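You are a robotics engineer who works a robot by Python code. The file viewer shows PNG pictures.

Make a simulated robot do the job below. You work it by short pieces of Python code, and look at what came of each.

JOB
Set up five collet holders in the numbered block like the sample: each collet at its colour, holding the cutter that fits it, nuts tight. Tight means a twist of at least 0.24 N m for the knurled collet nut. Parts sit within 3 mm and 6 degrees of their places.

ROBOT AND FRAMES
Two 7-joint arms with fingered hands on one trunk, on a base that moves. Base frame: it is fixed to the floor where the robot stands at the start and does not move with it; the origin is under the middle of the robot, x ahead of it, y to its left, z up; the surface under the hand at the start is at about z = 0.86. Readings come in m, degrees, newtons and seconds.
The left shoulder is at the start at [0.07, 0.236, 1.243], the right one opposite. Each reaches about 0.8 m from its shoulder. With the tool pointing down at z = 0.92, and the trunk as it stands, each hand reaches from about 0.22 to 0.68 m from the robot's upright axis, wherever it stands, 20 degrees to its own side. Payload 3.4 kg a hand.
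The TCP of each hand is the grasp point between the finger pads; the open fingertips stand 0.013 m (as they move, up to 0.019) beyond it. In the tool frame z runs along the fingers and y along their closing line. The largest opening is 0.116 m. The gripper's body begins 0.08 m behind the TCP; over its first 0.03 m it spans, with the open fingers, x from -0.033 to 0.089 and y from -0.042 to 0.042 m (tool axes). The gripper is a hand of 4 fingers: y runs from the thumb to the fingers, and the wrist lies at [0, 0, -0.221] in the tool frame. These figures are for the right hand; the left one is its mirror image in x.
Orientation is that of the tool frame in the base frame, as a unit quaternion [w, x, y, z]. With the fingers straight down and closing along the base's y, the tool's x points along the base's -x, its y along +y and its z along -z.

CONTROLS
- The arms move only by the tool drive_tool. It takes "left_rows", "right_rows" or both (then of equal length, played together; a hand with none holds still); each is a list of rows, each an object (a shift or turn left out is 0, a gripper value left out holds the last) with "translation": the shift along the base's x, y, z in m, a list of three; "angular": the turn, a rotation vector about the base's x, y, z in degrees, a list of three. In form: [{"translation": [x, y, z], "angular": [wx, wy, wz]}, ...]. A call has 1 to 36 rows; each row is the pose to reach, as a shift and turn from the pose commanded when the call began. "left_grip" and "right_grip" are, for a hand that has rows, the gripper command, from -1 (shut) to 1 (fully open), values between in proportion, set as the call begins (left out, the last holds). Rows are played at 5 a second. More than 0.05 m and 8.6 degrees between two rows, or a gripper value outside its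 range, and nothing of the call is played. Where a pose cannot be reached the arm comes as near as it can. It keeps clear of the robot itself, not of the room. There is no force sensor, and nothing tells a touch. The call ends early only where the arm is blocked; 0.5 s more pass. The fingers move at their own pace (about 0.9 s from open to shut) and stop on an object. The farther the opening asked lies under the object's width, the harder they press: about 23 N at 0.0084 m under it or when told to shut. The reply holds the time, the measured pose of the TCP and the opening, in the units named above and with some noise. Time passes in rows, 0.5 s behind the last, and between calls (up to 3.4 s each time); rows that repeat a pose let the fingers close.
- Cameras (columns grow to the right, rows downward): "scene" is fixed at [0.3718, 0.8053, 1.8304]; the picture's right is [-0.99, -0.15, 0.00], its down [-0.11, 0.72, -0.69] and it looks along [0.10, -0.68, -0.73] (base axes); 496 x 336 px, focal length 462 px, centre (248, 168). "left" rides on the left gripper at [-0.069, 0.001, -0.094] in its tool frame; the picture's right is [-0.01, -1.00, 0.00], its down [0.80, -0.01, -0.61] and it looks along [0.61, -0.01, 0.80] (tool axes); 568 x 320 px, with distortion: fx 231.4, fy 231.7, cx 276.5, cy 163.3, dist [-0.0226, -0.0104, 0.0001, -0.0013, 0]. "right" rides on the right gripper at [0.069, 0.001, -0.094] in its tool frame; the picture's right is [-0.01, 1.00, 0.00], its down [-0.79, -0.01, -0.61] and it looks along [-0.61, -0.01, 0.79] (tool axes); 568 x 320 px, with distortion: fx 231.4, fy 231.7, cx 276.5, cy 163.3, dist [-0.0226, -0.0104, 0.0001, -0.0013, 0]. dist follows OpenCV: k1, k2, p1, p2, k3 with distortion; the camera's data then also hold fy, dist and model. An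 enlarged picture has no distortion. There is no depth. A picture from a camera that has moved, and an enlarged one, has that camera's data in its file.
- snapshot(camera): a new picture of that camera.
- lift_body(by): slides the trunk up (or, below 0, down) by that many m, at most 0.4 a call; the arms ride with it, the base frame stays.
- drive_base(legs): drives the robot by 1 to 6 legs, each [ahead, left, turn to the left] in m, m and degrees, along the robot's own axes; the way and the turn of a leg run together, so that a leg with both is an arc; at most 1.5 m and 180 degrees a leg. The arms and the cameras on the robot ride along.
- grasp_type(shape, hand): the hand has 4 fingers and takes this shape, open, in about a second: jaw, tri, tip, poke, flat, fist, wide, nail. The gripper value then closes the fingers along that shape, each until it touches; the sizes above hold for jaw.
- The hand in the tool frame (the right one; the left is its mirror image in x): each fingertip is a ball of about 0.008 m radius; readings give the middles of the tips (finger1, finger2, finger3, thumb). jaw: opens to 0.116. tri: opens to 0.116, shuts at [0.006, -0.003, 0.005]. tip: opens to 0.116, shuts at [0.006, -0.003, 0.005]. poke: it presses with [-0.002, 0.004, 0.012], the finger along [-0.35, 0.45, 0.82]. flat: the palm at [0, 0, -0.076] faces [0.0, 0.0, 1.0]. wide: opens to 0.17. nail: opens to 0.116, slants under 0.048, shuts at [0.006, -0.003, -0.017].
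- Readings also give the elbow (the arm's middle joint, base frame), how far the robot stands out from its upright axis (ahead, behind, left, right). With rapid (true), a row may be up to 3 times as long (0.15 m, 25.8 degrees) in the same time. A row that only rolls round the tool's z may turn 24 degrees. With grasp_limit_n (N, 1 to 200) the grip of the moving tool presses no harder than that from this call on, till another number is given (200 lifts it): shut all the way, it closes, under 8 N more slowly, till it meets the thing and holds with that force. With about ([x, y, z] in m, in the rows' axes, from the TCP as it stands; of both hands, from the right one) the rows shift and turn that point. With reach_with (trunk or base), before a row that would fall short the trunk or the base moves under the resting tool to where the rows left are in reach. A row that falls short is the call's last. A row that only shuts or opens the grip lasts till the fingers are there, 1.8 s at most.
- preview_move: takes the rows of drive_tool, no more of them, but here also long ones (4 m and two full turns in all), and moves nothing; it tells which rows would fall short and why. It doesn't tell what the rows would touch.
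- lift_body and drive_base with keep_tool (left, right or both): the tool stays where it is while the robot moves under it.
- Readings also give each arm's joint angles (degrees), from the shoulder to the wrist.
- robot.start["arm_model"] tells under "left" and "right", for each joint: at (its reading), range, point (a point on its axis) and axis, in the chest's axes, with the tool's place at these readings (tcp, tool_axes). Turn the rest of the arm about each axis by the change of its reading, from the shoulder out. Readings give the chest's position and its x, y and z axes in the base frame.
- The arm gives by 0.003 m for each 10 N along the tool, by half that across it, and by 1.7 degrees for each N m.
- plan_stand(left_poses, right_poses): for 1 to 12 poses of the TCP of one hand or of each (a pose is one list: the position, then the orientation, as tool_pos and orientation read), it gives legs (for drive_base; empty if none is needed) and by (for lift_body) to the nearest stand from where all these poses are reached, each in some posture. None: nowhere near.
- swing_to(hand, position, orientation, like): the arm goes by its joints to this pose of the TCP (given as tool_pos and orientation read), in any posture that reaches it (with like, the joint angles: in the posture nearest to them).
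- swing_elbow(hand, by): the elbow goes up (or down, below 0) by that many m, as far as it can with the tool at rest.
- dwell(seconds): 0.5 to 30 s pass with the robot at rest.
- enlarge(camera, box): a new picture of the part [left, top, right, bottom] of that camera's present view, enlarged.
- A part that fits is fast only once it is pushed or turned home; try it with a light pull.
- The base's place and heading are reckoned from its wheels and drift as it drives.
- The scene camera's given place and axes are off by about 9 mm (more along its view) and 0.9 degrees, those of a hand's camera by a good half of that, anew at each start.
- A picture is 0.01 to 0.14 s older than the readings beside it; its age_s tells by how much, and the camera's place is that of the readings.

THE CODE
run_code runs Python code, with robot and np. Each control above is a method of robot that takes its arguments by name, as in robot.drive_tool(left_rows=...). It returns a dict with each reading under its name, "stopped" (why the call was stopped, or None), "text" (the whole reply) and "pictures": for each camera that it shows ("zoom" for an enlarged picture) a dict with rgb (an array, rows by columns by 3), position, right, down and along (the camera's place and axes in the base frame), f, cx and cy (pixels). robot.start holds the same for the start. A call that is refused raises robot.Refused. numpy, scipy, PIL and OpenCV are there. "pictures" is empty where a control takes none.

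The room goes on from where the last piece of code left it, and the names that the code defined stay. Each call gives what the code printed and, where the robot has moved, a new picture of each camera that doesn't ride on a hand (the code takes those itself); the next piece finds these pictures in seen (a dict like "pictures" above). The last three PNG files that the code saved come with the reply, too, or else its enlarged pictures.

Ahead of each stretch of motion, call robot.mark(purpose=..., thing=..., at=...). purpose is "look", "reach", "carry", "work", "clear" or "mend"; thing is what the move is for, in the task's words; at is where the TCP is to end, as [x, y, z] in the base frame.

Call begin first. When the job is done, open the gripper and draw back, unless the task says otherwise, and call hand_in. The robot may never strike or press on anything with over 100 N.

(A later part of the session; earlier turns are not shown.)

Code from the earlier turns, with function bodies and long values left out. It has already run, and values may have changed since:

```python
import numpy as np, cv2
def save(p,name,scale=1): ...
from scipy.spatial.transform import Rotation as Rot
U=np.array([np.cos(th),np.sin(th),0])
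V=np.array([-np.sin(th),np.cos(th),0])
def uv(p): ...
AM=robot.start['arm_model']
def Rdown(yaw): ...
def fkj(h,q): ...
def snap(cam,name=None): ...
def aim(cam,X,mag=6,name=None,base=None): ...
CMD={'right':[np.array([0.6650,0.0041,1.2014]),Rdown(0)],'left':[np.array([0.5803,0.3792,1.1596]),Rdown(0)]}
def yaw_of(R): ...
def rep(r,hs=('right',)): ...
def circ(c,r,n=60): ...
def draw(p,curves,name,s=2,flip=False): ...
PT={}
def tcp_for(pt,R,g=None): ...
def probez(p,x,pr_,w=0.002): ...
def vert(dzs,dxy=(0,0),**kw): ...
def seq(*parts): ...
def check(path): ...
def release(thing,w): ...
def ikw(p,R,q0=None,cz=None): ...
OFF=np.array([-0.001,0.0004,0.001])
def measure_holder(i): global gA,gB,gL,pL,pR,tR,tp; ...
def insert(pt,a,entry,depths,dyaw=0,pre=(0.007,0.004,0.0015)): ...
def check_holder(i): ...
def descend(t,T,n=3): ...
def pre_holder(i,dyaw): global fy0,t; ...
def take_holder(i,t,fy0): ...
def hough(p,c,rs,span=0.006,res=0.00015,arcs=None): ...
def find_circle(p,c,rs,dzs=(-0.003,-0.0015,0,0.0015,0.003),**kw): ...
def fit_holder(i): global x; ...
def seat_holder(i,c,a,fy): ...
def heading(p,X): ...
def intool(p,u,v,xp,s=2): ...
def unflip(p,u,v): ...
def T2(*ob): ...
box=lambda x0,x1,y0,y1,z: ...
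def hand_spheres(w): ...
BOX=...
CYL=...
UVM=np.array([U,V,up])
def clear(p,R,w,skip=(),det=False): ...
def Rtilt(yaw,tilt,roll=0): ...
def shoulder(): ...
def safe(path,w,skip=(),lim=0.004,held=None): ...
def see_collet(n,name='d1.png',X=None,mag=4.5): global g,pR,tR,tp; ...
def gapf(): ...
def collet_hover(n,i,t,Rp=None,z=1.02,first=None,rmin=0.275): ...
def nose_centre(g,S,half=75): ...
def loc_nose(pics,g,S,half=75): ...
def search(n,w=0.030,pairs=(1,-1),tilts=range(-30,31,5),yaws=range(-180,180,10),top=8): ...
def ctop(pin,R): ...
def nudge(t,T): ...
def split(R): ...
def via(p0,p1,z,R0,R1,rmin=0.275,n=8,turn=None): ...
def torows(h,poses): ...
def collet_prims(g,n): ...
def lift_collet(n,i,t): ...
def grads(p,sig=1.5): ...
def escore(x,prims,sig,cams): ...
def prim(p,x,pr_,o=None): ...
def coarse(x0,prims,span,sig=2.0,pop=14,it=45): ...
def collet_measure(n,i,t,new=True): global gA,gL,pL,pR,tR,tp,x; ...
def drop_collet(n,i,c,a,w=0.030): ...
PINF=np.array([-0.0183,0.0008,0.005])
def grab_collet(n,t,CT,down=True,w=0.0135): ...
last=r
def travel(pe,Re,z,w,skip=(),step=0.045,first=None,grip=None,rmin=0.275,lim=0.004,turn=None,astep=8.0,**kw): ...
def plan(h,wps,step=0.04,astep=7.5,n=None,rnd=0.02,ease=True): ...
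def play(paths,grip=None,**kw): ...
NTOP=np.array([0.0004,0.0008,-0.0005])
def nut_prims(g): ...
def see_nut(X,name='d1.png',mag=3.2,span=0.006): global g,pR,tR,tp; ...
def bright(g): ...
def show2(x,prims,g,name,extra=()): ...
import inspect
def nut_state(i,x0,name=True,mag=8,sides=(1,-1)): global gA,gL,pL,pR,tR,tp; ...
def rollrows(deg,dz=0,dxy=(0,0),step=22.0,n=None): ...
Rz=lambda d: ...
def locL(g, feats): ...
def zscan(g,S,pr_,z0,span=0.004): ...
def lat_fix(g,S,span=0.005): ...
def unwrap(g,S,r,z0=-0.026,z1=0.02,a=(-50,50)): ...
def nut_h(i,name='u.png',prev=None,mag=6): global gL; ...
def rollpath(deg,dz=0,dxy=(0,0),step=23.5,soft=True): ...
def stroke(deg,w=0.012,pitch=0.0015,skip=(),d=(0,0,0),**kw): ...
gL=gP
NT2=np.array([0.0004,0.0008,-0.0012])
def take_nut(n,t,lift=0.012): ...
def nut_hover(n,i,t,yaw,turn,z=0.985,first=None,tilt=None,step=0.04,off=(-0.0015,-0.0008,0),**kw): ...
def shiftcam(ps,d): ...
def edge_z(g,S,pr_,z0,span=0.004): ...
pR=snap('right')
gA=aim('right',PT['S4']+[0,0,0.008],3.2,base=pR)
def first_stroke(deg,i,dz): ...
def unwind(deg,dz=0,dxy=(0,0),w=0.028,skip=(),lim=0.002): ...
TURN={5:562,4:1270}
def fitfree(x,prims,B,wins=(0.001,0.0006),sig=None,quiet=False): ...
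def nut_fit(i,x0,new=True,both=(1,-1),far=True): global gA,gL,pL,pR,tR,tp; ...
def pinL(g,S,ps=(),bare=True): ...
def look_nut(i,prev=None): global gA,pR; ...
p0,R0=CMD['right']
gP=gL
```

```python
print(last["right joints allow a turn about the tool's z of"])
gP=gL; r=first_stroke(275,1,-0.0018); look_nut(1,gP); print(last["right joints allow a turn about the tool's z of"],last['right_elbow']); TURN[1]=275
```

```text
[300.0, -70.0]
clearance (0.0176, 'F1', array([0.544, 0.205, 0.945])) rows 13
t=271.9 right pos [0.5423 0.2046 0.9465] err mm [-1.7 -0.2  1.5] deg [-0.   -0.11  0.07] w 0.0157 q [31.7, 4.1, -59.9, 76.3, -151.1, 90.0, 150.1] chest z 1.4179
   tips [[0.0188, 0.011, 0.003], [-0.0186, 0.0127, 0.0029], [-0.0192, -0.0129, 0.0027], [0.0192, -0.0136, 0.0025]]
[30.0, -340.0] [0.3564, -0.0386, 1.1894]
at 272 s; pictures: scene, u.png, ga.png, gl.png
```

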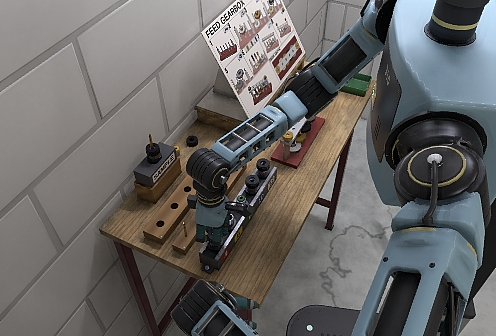

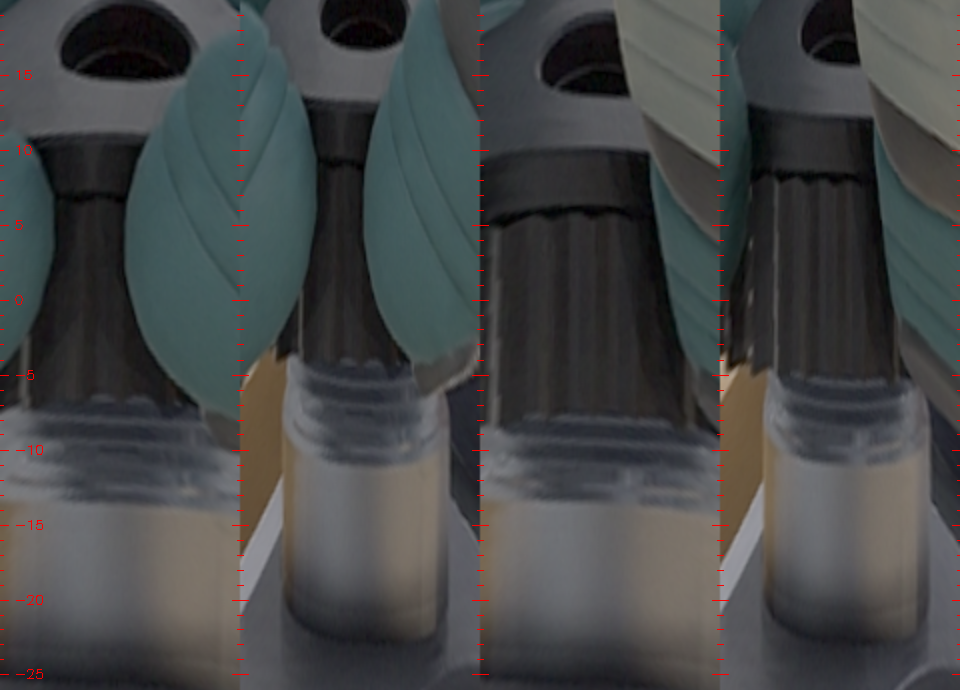

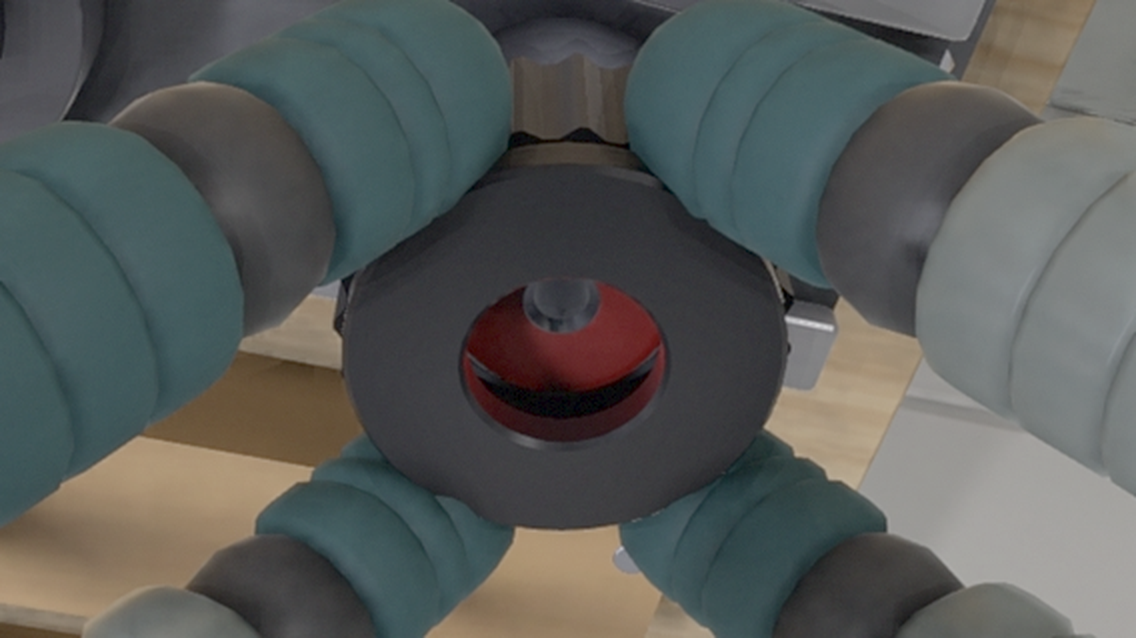

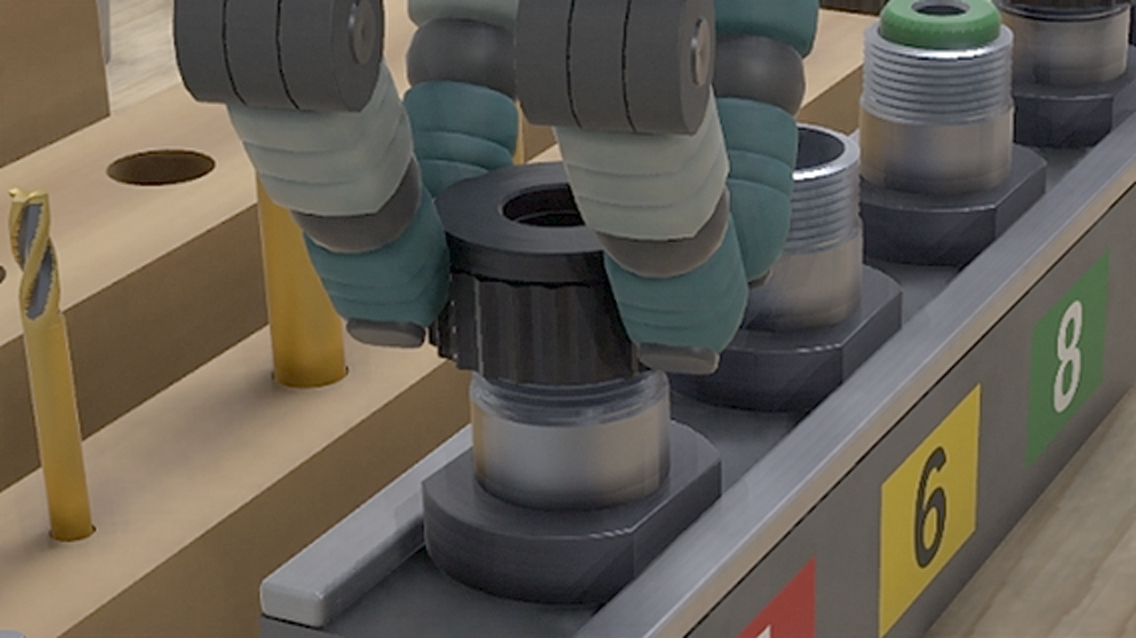

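```python
r=unwind(330,dz=0.001,w=0.03,skip=('S1',))
t=see_nut(PT['S1']+[0,0,0.013],span=0.003); print(last["right joints allow a turn about the tool's z of"])
```

```text
clearance (0.013800000000000002, 'S2', array([0.544, 0.205, 0.945])) rows 17
t=276.5 right pos [0.5432 0.2032 0.9457] err mm [-0.8 -1.6 -0.3] deg [0.14 0.07 0.09] w 0.0291 q [67.7, 7.9, -108.6, 76.3, -108.3, 64.7, -158.9] chest z 1.4177
   tips [[0.019, 0.0236, 0.0048], [-0.0183, 0.0229, 0.0051], [-0.0193, -0.0227, 0.0056], [0.0182, -0.024, 0.0045]]
top [0.5423 0.204  0.9505] tilt deg [ 0. -0.] res mm [(-0.07, 28), (0.05, 27), (-0.08, 20), (0.02, 18)]
in tool [ 0.12 -0.57 -4.98] seen-cmd [-0.0012 -0.0004 -0.0005]
[360.0, -10.0]
at 277 s; pictures: scene, d1.png
```

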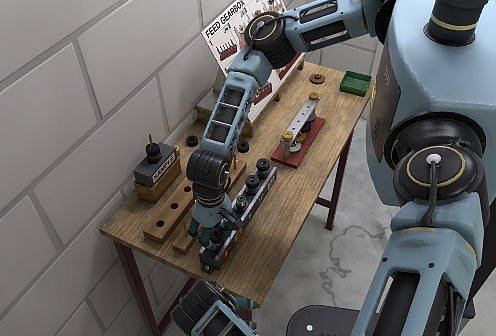

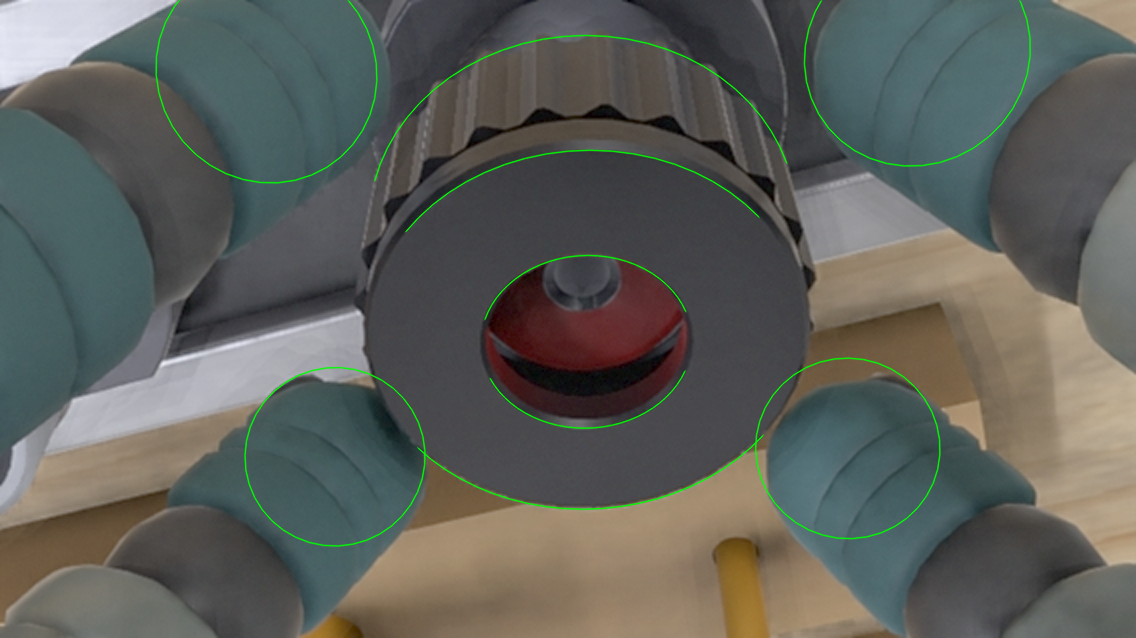

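```python
r=stroke(330,skip=('S1',),d=(-0.0004,-0.0005,0.001))
r=unwind(330,dz=0.0003,w=0.03,skip=('S1',))
r=stroke(330,skip=('S1',)); TURN[1]+=660
gP=gL; look_nut(1,gP); print(CMD['right'][0],yaw_of(CMD['right'][1]))
```

```text
clearance (0.0183, 'F1', array([0.544, 0.204, 0.946])) rows 18
t=280.7 right pos [0.5416 0.2038 0.9469] err mm [-2.  -0.5  1.3] deg [-0.22  0.24  0.07] w 0.0131 q [33.3, 4.7, -62.1, 76.0, -148.9, 89.5, 151.6] chest z 1.4177
   tips [[0.0195, 0.012, 0.0044], [-0.0194, 0.0145, 0.0042], [-0.0188, -0.0143, 0.004], [0.0193, -0.0128, 0.0041]]
clearance (0.013300000000000001, 'S2', array([0.544, 0.204, 0.946])) rows 17
t=285.3 right pos [0.5424 0.2029 0.9465] err mm [-1.2 -1.4  0.6] deg [ 0.18 -0.18 -0.17] w 0.0311 q [68.3, 7.9, -109.2, 76.7, -108.0, 64.4, -158.3] chest z 1.4175
   tips [[0.0194, 0.0228, 0.0043], [-0.0191, 0.0222, 0.005], [-0.0185, -0.0235, 0.006], [0.0192, -0.0232, 0.0035]]
clearance (0.0172, 'F1', array([0.544, 0.204, 0.945])) rows 18
t=290.2 right pos [0.5419 0.2039 0.9448] err mm [-1.7 -0.4  0.3] deg [-0.12 -0.11  0.07] w 0.0142 q [33.1, 4.9, -62.0, 76.1, -149.1, 89.2, 151.3] chest z 1.419
   tips [[0.0194, 0.0129, 0.0041], [-0.0189, 0.0121, 0.0034], [-0.0188, -0.0122, 0.004], [0.0191, -0.0128, 0.004]]
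[0.5436 0.2043 0.9445] -5.000000000000014
at 290 s; pictures: scene, u.png, ga.png, gl.png
```

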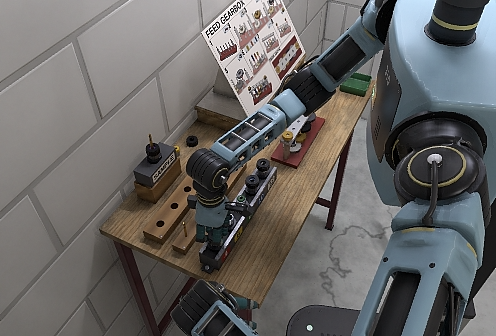

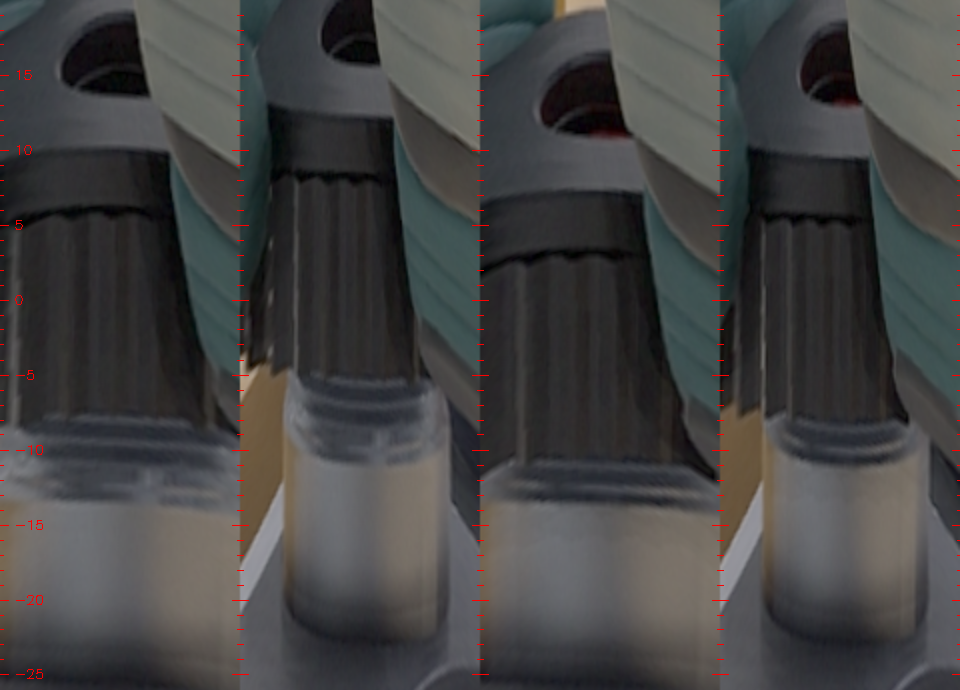

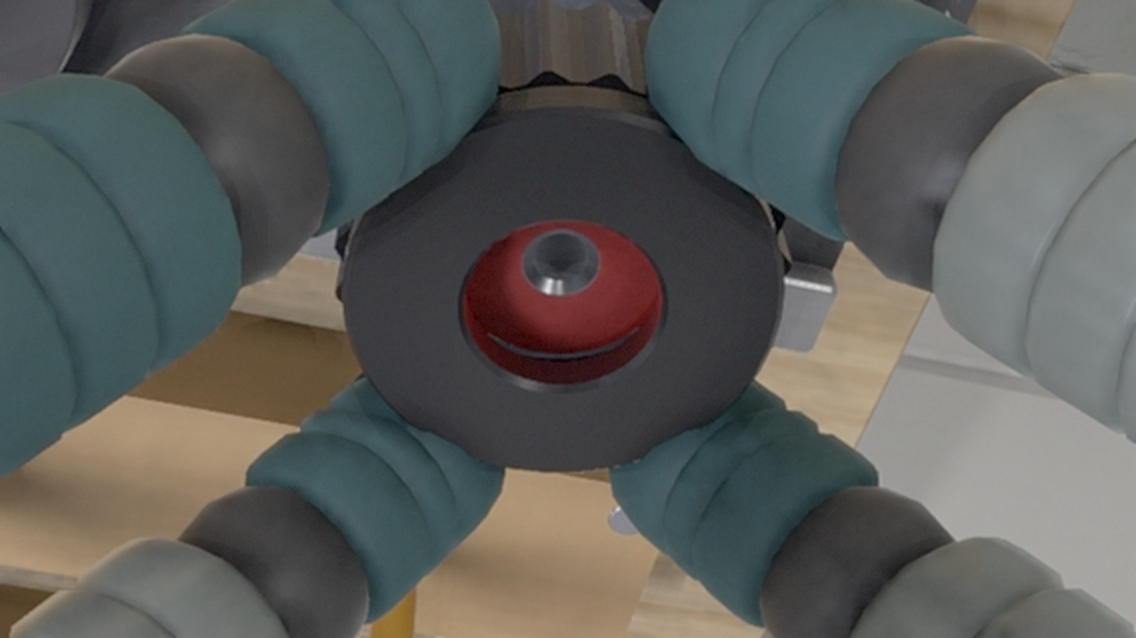

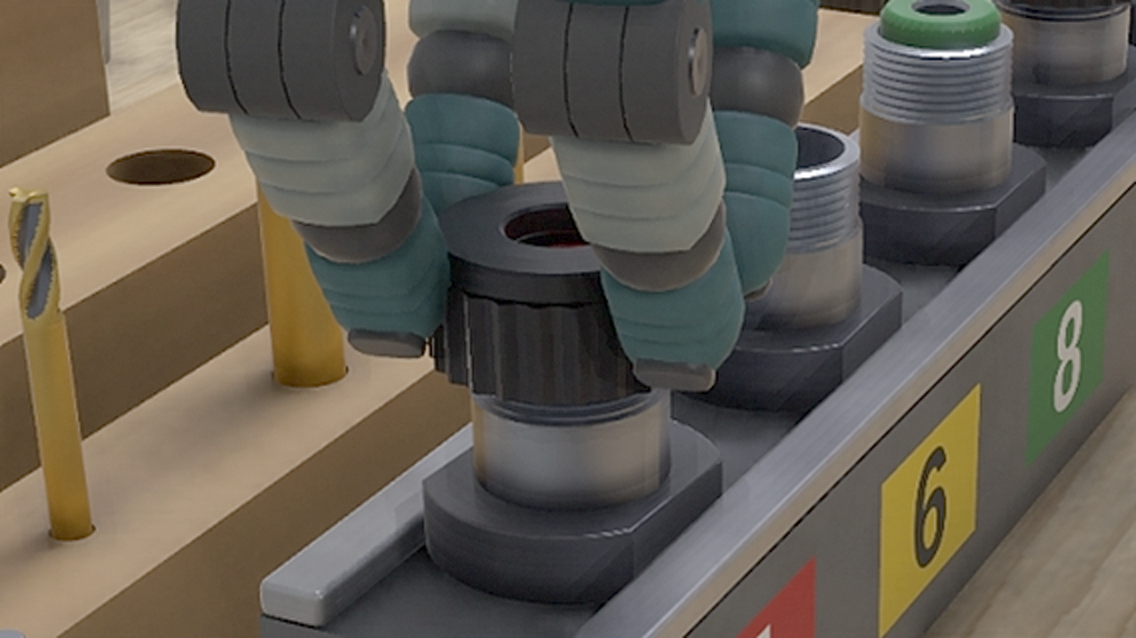

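```python
CYL['S1']=(CYL['S1'][0],CYL['S1'][1],0.018,0.9485)
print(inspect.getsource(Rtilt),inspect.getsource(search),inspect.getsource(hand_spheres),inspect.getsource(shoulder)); print(AM['right']['range'],BOX)
q0=[40,50,-97,90,-110,50,0]
for cz in (1.42,1.38,1.34,1.30,1.245):
    print(cz)
    print(' nD ',ikw(PT['nD'],Rtilt(-18,-8),q0,cz)); print(' yel',ikw(tcp_for(PT['yel'],Rtilt(15,-12),PINF),Rtilt(15,-12),q0,cz))
    for i in (1,3,5): print(' S',i,ikw(PT['S%d'%i]+[0,0,.01],Rdown(160),q0,cz),ikw(PT['S%d'%i]+[0,0,.10],Rdown(160),q0,cz))
```

```text
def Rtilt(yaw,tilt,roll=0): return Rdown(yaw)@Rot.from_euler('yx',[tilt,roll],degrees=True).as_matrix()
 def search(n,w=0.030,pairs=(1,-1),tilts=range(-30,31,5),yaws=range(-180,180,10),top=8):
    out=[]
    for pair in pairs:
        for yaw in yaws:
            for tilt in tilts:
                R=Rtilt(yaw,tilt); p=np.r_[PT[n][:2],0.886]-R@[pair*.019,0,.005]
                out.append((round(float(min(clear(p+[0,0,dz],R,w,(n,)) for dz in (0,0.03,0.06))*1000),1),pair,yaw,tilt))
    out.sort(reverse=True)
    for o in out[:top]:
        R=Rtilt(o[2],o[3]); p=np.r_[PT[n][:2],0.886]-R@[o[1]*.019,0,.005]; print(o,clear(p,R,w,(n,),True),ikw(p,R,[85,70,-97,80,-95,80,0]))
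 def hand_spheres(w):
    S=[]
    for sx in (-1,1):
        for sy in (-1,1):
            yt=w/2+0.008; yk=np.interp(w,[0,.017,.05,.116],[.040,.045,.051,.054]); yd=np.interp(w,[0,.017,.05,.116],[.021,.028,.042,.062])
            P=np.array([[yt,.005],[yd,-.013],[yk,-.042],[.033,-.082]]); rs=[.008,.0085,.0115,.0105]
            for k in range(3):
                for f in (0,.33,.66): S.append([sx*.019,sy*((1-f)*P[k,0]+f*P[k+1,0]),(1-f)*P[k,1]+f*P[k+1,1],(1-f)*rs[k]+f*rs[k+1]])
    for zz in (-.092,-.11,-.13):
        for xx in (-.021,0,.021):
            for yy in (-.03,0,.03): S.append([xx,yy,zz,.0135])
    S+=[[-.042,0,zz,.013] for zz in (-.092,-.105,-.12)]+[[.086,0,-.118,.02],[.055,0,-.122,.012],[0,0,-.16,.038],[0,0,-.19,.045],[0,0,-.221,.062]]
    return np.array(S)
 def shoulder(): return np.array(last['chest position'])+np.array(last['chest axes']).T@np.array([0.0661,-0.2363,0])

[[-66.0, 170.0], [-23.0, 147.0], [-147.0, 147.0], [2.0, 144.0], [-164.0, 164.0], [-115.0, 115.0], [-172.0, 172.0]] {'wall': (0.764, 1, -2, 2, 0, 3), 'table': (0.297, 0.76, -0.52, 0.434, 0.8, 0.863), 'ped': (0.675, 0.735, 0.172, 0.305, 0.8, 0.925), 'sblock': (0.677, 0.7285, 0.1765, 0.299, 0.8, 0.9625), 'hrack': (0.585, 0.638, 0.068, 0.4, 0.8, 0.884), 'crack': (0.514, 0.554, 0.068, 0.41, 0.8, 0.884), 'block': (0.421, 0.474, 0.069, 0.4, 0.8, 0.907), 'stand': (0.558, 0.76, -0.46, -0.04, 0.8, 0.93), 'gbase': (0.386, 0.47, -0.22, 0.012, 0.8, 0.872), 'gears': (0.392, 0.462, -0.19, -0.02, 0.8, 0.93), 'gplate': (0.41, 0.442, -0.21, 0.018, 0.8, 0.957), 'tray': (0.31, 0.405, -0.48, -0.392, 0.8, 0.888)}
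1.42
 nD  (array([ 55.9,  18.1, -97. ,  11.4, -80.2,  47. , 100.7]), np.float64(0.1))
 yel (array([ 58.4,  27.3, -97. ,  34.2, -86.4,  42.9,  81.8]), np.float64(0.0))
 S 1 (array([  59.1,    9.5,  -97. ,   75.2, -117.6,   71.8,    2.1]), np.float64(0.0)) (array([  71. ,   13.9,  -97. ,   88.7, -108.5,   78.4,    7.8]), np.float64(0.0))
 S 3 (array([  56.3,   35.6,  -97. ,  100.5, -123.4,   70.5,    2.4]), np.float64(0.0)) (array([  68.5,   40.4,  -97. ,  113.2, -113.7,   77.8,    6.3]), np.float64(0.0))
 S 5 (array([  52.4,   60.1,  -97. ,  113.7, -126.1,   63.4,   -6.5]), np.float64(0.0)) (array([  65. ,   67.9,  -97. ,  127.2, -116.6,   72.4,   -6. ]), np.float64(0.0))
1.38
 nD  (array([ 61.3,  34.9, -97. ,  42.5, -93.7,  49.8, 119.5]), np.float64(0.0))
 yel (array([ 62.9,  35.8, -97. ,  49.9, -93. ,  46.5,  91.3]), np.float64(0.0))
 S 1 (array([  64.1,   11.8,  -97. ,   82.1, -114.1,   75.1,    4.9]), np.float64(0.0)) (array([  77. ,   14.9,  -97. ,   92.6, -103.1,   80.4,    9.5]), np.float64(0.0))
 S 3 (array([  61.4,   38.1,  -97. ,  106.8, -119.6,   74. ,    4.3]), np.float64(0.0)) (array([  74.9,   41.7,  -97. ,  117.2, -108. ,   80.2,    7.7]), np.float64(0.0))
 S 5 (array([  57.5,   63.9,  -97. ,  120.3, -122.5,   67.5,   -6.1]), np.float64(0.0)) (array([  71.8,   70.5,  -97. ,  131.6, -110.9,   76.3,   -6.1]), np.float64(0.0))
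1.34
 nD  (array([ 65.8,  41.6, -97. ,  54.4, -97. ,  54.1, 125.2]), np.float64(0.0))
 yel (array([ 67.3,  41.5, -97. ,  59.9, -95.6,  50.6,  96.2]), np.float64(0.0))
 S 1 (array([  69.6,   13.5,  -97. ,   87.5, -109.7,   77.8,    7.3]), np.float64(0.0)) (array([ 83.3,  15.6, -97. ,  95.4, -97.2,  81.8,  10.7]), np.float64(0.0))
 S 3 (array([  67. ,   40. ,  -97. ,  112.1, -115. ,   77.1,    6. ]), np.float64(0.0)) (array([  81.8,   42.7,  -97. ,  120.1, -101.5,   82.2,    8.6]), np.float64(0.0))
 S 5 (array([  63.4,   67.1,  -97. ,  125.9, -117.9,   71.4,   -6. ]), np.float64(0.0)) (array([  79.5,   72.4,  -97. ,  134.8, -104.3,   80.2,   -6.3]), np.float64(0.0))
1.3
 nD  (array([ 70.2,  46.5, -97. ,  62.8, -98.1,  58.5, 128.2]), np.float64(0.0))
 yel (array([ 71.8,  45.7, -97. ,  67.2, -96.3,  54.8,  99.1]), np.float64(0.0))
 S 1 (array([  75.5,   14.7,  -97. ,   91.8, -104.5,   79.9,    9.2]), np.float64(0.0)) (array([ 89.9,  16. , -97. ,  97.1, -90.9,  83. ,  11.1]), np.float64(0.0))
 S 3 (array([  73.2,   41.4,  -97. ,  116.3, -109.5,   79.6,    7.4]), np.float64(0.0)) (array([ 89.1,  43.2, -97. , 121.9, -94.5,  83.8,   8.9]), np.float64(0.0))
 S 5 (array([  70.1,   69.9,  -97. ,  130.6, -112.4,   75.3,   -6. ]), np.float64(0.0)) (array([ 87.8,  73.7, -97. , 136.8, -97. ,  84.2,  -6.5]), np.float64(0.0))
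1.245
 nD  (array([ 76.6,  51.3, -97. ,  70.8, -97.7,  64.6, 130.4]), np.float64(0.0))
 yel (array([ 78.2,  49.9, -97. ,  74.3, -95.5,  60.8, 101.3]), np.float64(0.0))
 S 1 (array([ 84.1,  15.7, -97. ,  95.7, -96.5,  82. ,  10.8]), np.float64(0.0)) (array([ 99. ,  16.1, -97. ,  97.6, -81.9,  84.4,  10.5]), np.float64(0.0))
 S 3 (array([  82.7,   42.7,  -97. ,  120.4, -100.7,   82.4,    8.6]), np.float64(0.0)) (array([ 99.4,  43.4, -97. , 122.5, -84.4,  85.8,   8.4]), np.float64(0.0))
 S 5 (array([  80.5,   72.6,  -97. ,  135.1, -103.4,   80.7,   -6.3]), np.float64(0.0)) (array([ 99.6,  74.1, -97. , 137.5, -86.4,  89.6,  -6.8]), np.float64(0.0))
at 290 s; pictures: none, as the robot has not moved
```

```python
for yaw in (-28,-18.7,-10):
    for tl in (-3,-4,-5,-6,-8):
        R=Rtilt(yaw,tl); p=tcp_for(PT['nD'],R,[0.0004,0.0008,0.0])
        print(yaw,tl,clear(p,R,0.03,('nD',),True),clear(p+[0,0,.1],R,0.03,('nD',),True)[0])
print(Rtilt(-18.7,-6)[:,2], uv(PT['nD']))
g=aim('scene',PT['nD']+[0.02,0.02,0.02],4); 
W=lambda u_,v_,z_:U*u_+V*v_+np.array([0,0,z_])
draw(g,[np.array([W(.764,v_,z_) for v_ in (-.1,.3)]) for z_ in (.862,.9,1.0)]+[circ(PT['nD'],.017)],'t.png')
```

```text
-28 -3 [('wall', 0.8), ('table', 1.9), ('yel', 14.6)] ('wall', 0.8)
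-28 -4 [('table', 1.6), ('wall', 3.4), ('yel', 14.6)] ('wall', 3.4)
-28 -5 [('table', 1.3), ('wall', 5.1), ('yel', 14.5)] ('wall', 5.1)
-28 -6 [('table', 1.0), ('wall', 6.7), ('yel', 14.5)] ('wall', 6.7)
-28 -8 [('table', 0.3), ('wall', 10.0), ('yel', 14.4)] ('wall', 10.0)
-18.7 -3 [('wall', 0.8), ('table', 1.9), ('yel', 10.3)] ('wall', 0.8)
-18.7 -4 [('table', 1.6), ('wall', 2.8), ('yel', 10.4)] ('wall', 2.8)
-18.7 -5 [('table', 1.3), ('wall', 4.5), ('yel', 10.5)] ('wall', 4.5)
-18.7 -6 [('table', 1.0), ('wall', 6.1), ('yel', 10.6)] ('wall', 6.1)
-18.7 -8 [('table', 0.3), ('wall', 9.5), ('yel', 10.8)] ('wall', 9.5)
-10 -3 [('wall', 0.6), ('table', 1.9), ('yel', 7.8)] ('wall', 0.6)
-10 -4 [('table', 1.6), ('wall', 3.1), ('yel', 8.1)] ('wall', 3.1)
-10 -5 [('table', 1.3), ('wall', 4.7), ('yel', 8.3)] ('wall', 4.7)
-10 -6 [('table', 1.0), ('wall', 6.4), ('yel', 8.6)] ('wall', 6.4)
-10 -8 [('table', 0.3), ('yel', 9.1), ('wall', 9.7)] ('wall', 9.7)
[ 0.099  -0.0335 -0.9945] [0.7111 0.0546 0.8779]
at 290 s; pictures: t.png
```

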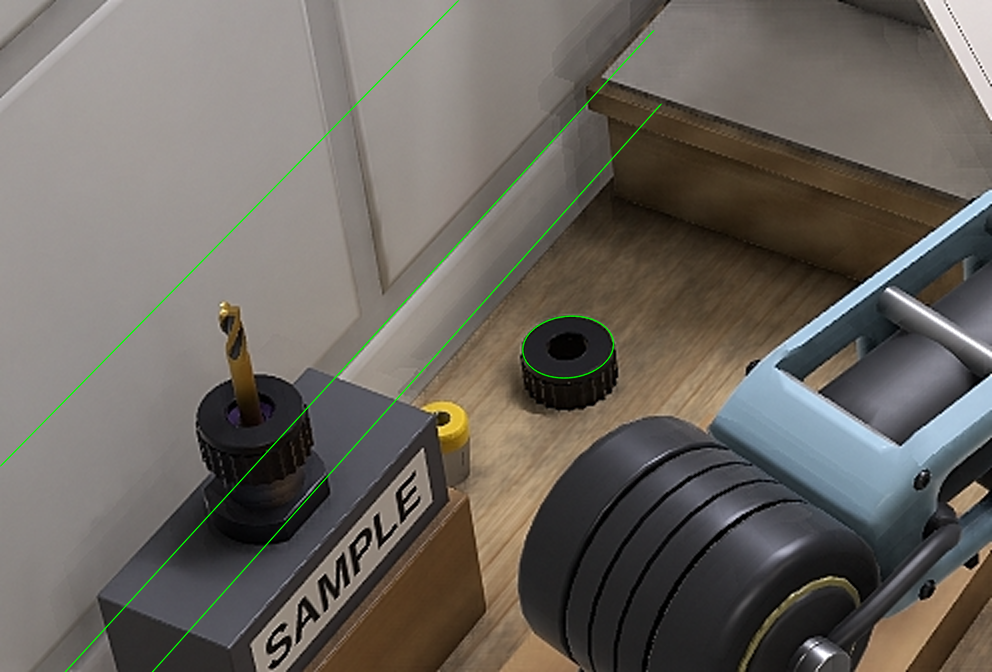

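```python
def arm_clear(q=None):
    q=last['right_joint angles'] if q is None else q
    cp=np.array(last['chest position']); cR=np.array(last['chest axes']).T
    P=fkj('right',q)[3]@cR.T+cp; e,w_=P[3],P[5]; X=np.array([e+(w_-e)*f for f in np.linspace(0,1,8)])@UVM.T
    a_=np.array([.5555,.9295]); b_=np.array([.7071,1.1856]); tt=np.clip((X[:,[0,2]]-a_)@(b_-a_)/((b_-a_)@(b_-a_)),0,1)
    d=np.hypot(np.linalg.norm(X[:,[0,2]]-a_-tt[:,None]*(b_-a_),axis=1),np.maximum(X[:,1]+0.04,0))
    print('elbow',e.round(3),'forearm axis to poster',d.min().round(3))
release('collet nut',0.032)
OFF[:]=[-0.001,-0.001,0]
Rp=Rtilt(-26,-6.5); pe=tcp_for(PT['nD']+[0,0,0.024]-U*0.002,Rp,NTOP)
robot.mark(purpose='reach',thing='collet nut',at=(pe-[0,0,0.022]).tolist())
r=travel(pe+[0,0,0.06],Rp,0.995,0.032,skip=('table','S1'),step=0.04,first=(0.018,0.009),lim=0.004,astep=8.4)
arm_clear(); t=see_nut(PT['nD'],mag=5)
```

```text
t=291.4 right pos [0.542  0.2038 0.9444] err mm [-1.6 -0.5 -0.1] deg [-0.12 -0.11  0.19] w 0.0348 q [33.1, 4.9, -62.1, 76.1, -149.1, 89.2, 151.2] chest z 1.419
   tips [[0.0188, 0.0243, 0.0046], [-0.019, 0.0241, 0.004], [-0.0194, -0.0235, 0.0039], [0.0195, -0.0246, 0.0038]]
clearance (0.0105, 'wall', array([ 0.691, -0.174,  0.976])) rows 18
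t=295.7 right pos [ 0.6895 -0.178   0.9621] err mm [-1.  -3.7  0.7] deg [ 0.09  0.01 -0.04] w 0.034 q [40.5, 34.3, -40.3, 56.1, -134.4, 74.8, 124.3] chest z 1.4186
   tips [[0.0188, 0.0243, 0.0046], [-0.0188, 0.0242, 0.0048], [-0.0194, -0.0235, 0.0039], [0.0195, -0.0246, 0.0038]]
elbow [ 0.368 -0.182  1.253] forearm axis to poster 0.097
top [ 0.6922 -0.1741  0.8779] tilt deg [-0. -0.] res mm [(-0.13, 28), (-0.31, 26), (0.01, 22), (0.51, 20)]
in tool [ 8.06  3.73 82.91] seen-cmd [-0.0011 -0.0025 -0.0002]
at 296 s; pictures: scene, d1.png
```

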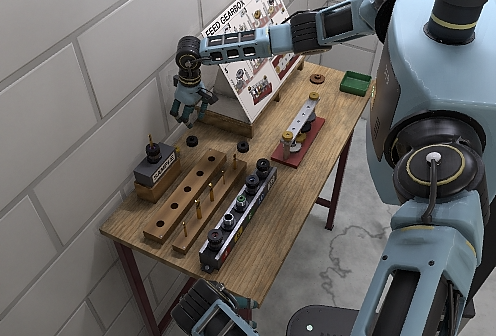

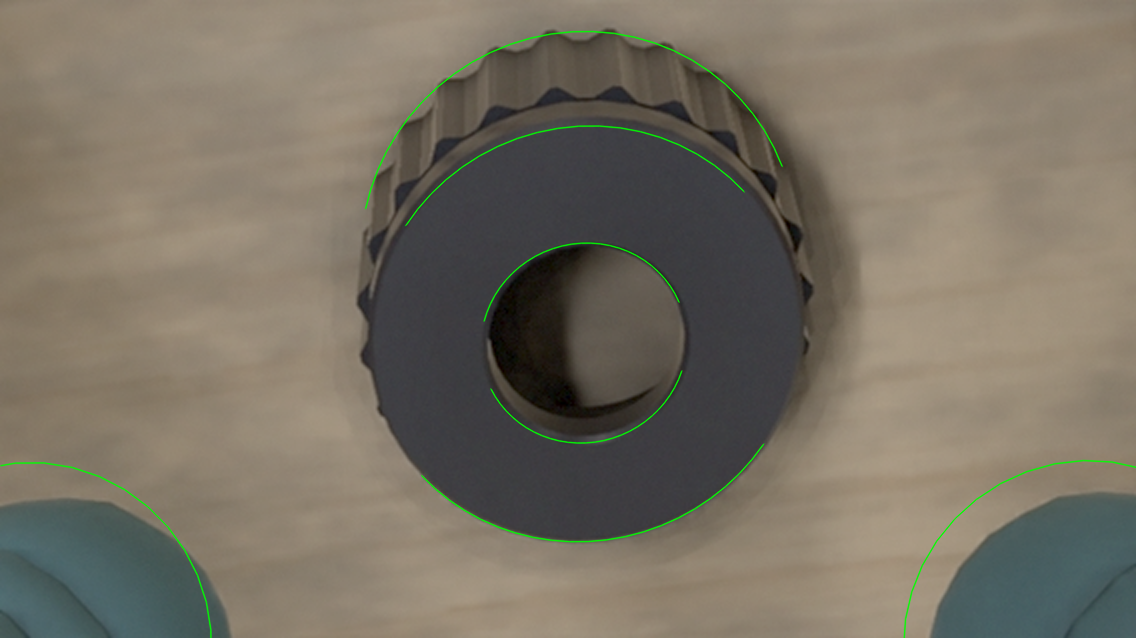

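```python
PT['nD']=np.array([0.6922,-0.1741,0.8779])
r=robot.lift_body(by=-0.06,keep_tool='left'); last=r; CMD['right'][0]=CMD['right'][0]+[0,0,-0.06]; print(r['stopped']); rep(r,['right','left'])
arm_clear(); t=see_nut(PT['nD']); pR=snap('right','r.png'); g=aim('scene',PT['nD']+[0,0,0.1],2.5,'s.png')
```

```text
None
t=297.2 right pos [ 0.69   -0.1769  0.9027] err mm [-0.5 -2.6  1.3] deg [ 0.09  0.01 -0.04] w 0.034 q [39.9, 33.5, -38.4, 55.7, -135.8, 75.1, 123.6] chest z 1.3602
   tips [[0.0188, 0.0243, 0.0046], [-0.0188, 0.0242, 0.0048], [-0.0194, -0.0235, 0.0039], [0.0195, -0.0246, 0.0038]]
t=297.2 left pos [0.489  0.4227 1.0158] err mm [-2.1  1.   1.8] deg [ 0.06  0.01 -0.1 ] w 0.1159 q [73.6, 81.7, -101.2, 123.1, -87.4, 50.8, 39.4] chest z 1.3602
elbow [ 0.368 -0.181  1.192] forearm axis to poster 0.083
top [ 0.6917 -0.1748  0.8793] tilt deg [-0. -0.] res mm [(-0.09, 27), (0.09, 28), (-0.04, 22), (0.09, 20)]
in tool [ 1.47  3.87 23.93] seen-cmd [-0.0017 -0.0035  0.0018]
at 297 s; pictures: scene, d1.png, r.png, s.png
```

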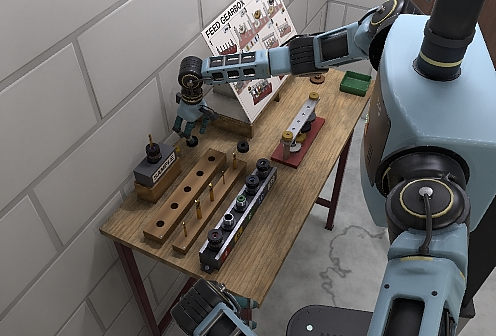

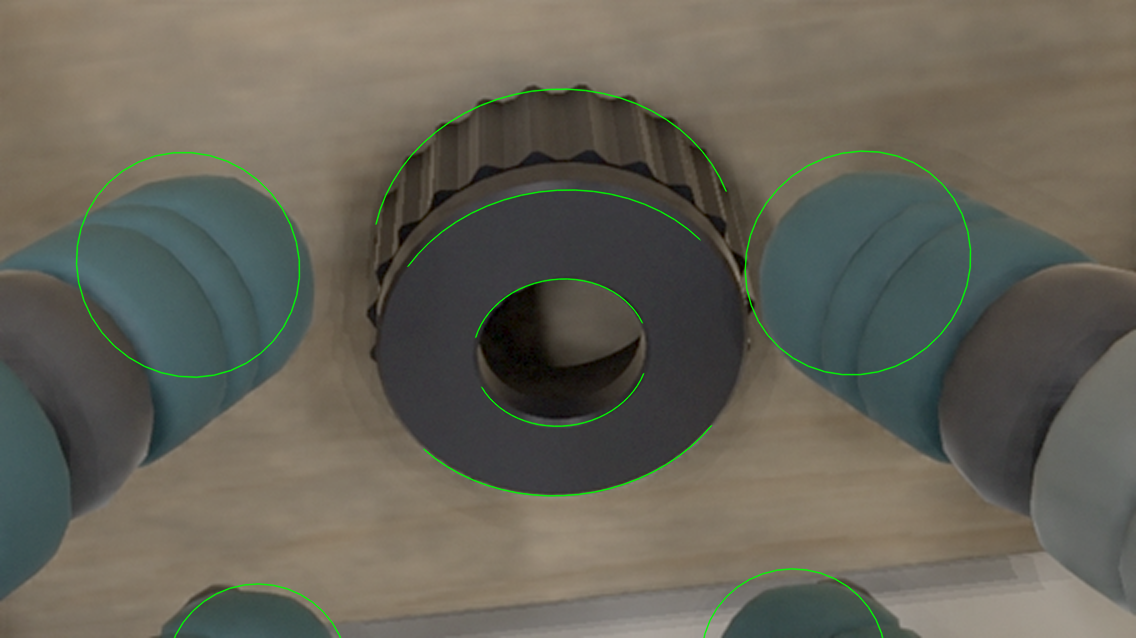

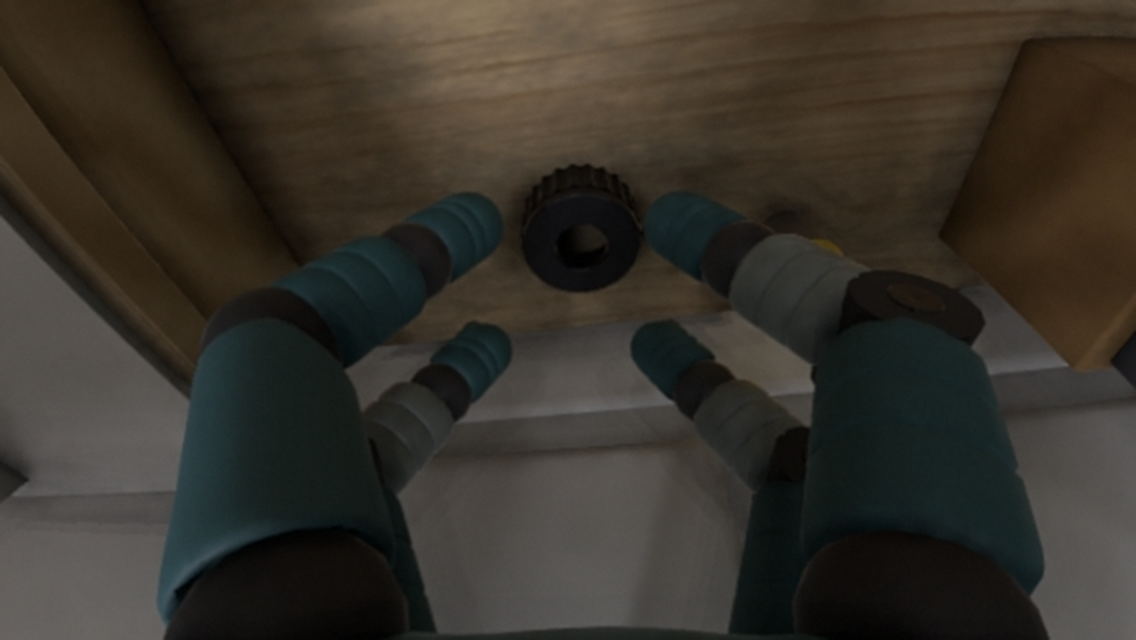

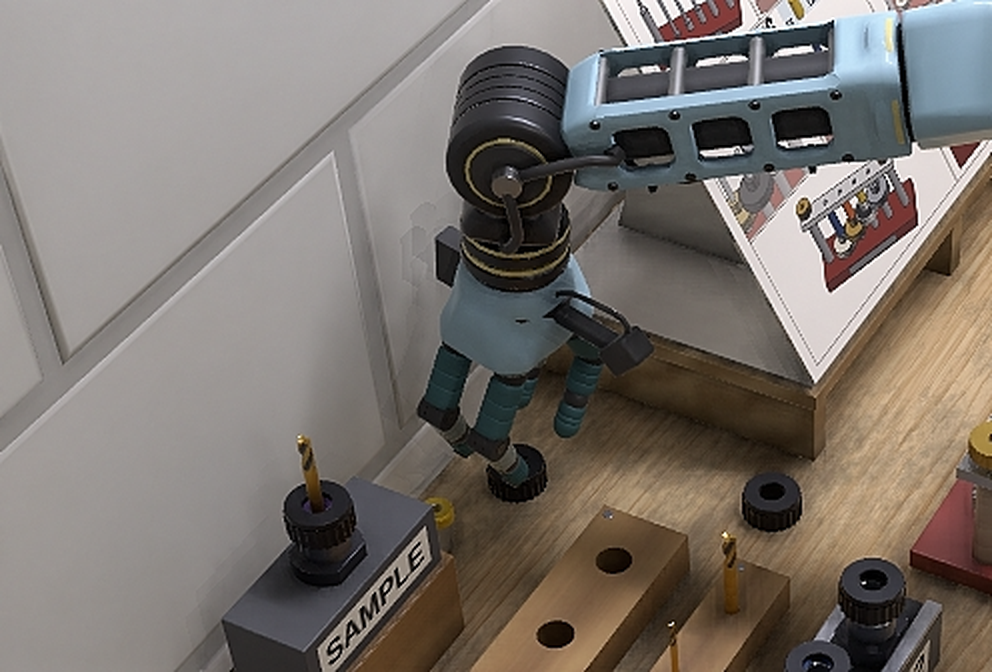

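```python
sv=NT2.copy(); NT2=np.array([-0.0002,0.0008,0.0002]); t=take_nut('nD',t); NT2=sv; arm_clear()
```

```text
t=298.4 right pos [ 0.6912 -0.1753  0.8785] err mm [-1.6 -3.3  0.8] deg [ 0.12  0.12 -0.04] w 0.034 q [40.6, 30.5, -39.3, 49.1, -136.5, 70.9, 121.7] chest z 1.3602
   tips [[0.0188, 0.0243, 0.0046], [-0.0188, 0.0242, 0.0048], [-0.0194, -0.0235, 0.0039], [0.0195, -0.0246, 0.0038]]
t=299.8 right pos [ 0.6915 -0.1751  0.8783] err mm [-1.3 -3.1  0.6] deg [ 0.09  0.01 -0.04] w 0.0157 q [40.6, 30.5, -39.3, 49.1, -136.5, 70.8, 121.7] chest z 1.3602
   tips [[0.019, 0.0122, 0.0032], [-0.0192, 0.0131, 0.0031], [-0.0177, -0.0118, 0.0035], [0.0186, -0.0103, 0.0014]]
t=300.9 right pos [ 0.6917 -0.1747  0.892 ] err mm [-1.1 -2.7  2.3] deg [ 0.09  0.01 -0.04] w 0.0158 q [40.5, 31.8, -39.1, 52.1, -136.2, 72.9, 122.7] chest z 1.3602
   tips [[0.019, 0.0122, 0.0032], [-0.0192, 0.0131, 0.0031], [-0.0177, -0.0118, 0.0035], [0.0188, -0.0108, 0.0027]]
top [ 0.6918 -0.1744  0.8932] tilt deg [-0.  0.] res mm [(0.02, 28), (0.02, 25), (-0.03, 22), (0.01, 19)]
in tool [-0.4   0.68 -2.92] seen-cmd [-0.0013 -0.003   0.0006]
elbow [ 0.372 -0.174  1.191] forearm axis to poster 0.084
at 301 s; pictures: scene, d1.png
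```

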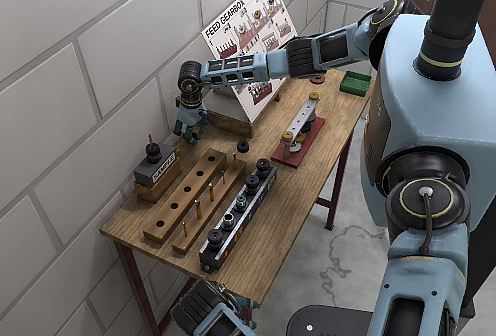

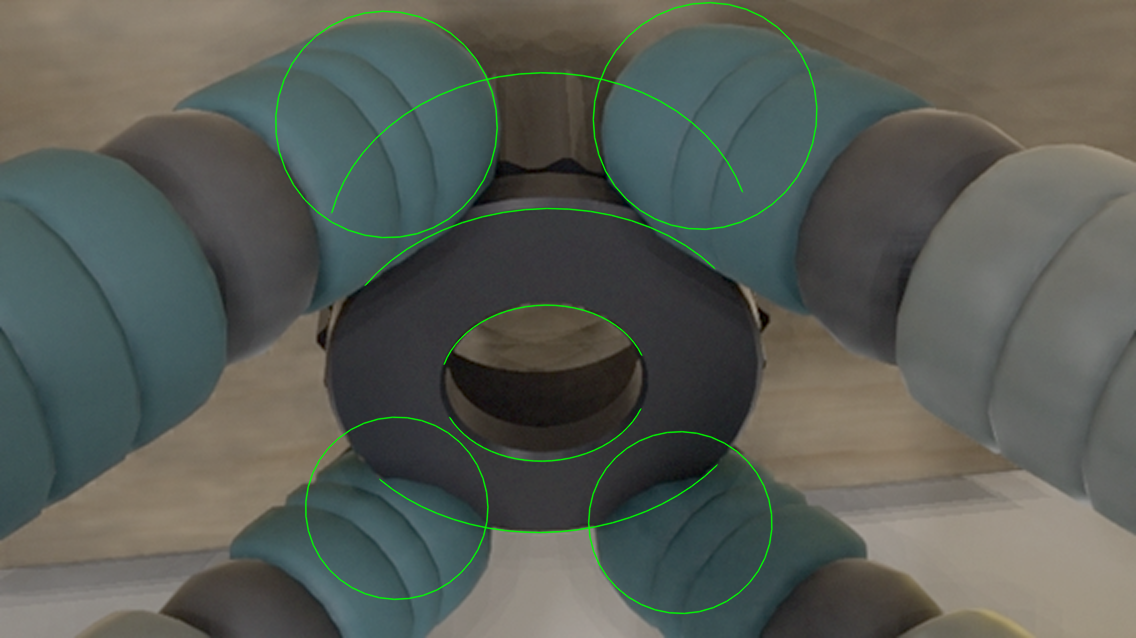

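```python
TIL=Rot.from_euler('y',-6.5,degrees=True).as_matrix()
CYL.pop('nD',None); OFF[:]=[-0.0013,-0.003,0.0005]
Rp=Rdown(160)@TIL; offS=np.array([-0.002,-0.0015,0]); ph=PT['S3']+[0,0,0.026]-Rp@t-offS
p0,R0=CMD['right']; pa=p0-U*0.035+[0,0,0.075]
sv=[c.copy() for c in CMD['right']]; CMD['right']=[pa,R0]
vs=via(pa,ph,0.985,R0,Rp,turn=186); CMD['right']=sv
path=seq(([(p0+[0,0,0.02]-U*0.003,None)],dict(step=0.02,ease=False)),([(pa,None)]+vs+[(ph,Rp)],dict(step=0.04,rnd=0.025,astep=8.4)))
safe(path,0.012,('table','S3')); print([clear(p+OFF,R,0.012,('table','S3'),True)[0] for p,R in path]); check(path)
```

```text
clearance (0.0095, 'wall', array([ 0.692, -0.172,  0.895])) rows 29
[('wall', 10.3), ('wall', 11.8), ('wall', 21.7), ('poster', 39.1), ('poster', 46.9), ('poster', 52.1), ('poster', 58.2), ('poster', 65.3), ('c8', 67.3), ('c8', 58.1), ('c8', 50.0), ('c8', 43.2), ('c8', 38.0), ('c8', 34.6), ('c8', 33.3), ('c8', 34.1), ('c8', 37.0), ('c8', 41.7), ('c4', 37.9), ('c4', 36.4), ('S4', 34.0), ('S4', 31.7), ('S4', 31.1), ('S4', 32.2), ('S4', 33.2), ('S4', 35.9), ('S4', 32.8), ('S4', 26.3), ('S4', 25.1)]
at 301 s; pictures: scene
```

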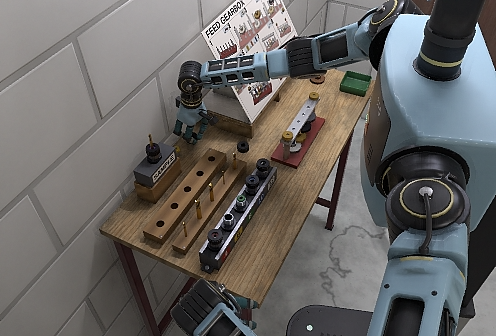

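```python
robot.mark(purpose='carry',thing='collet nut',at=(ph-[0,0,0.012]).tolist())
r=play({'right':path}); OFF[:]=offS
print(last["right joints allow a turn about the tool's z of"])
x=nut_fit(3,np.r_[PT['S3']+[0,0,0.026],0,0])
```

```text
t=307.1 right pos [0.4999 0.0822 0.9614] err mm [-3.5 -1.4  0.6] deg [0.06 0.24 0.04] w 0.0147 q [43.5, 37.3, -69.7, 107.5, -120.5, 91.2, -6.5] chest z 1.3605
   tips [[0.019, 0.0122, 0.0032], [-0.0192, 0.0131, 0.0031], [-0.0177, -0.0118, 0.0035], [0.0188, -0.0108, 0.0027]]
[200.0, -170.0]
k [-0.3   0.21] res [(0.07, 20), (0.52, 20), (-0.01, 23)]
left shift [-1.45 -0.07  0.21]
k [-0.36 -1.41] res [(0.01, 14), (0.41, 4)]
z left 0.02279999999999993
k [ 0.14 -0.13  0.1   1.19 -0.08] res [(-0.09, 18), (0.36, 8), (0.11, 8), (0.05, 20), (0.09, 12), (0.04, 8), (0.0, 27), (-0.36, 19), (-0.07, 20)]
bottom-rim [-2.21  1.25  6.9 ] top-rim [-1.69  1.1  23.89] tilt [ 1.8 -0.5] in tool [-1.4   1.03 -0.89] seen-cmd [-2.79 -1.9  -0.21]
at 307 s; pictures: scene, gl.png, ga.png
```

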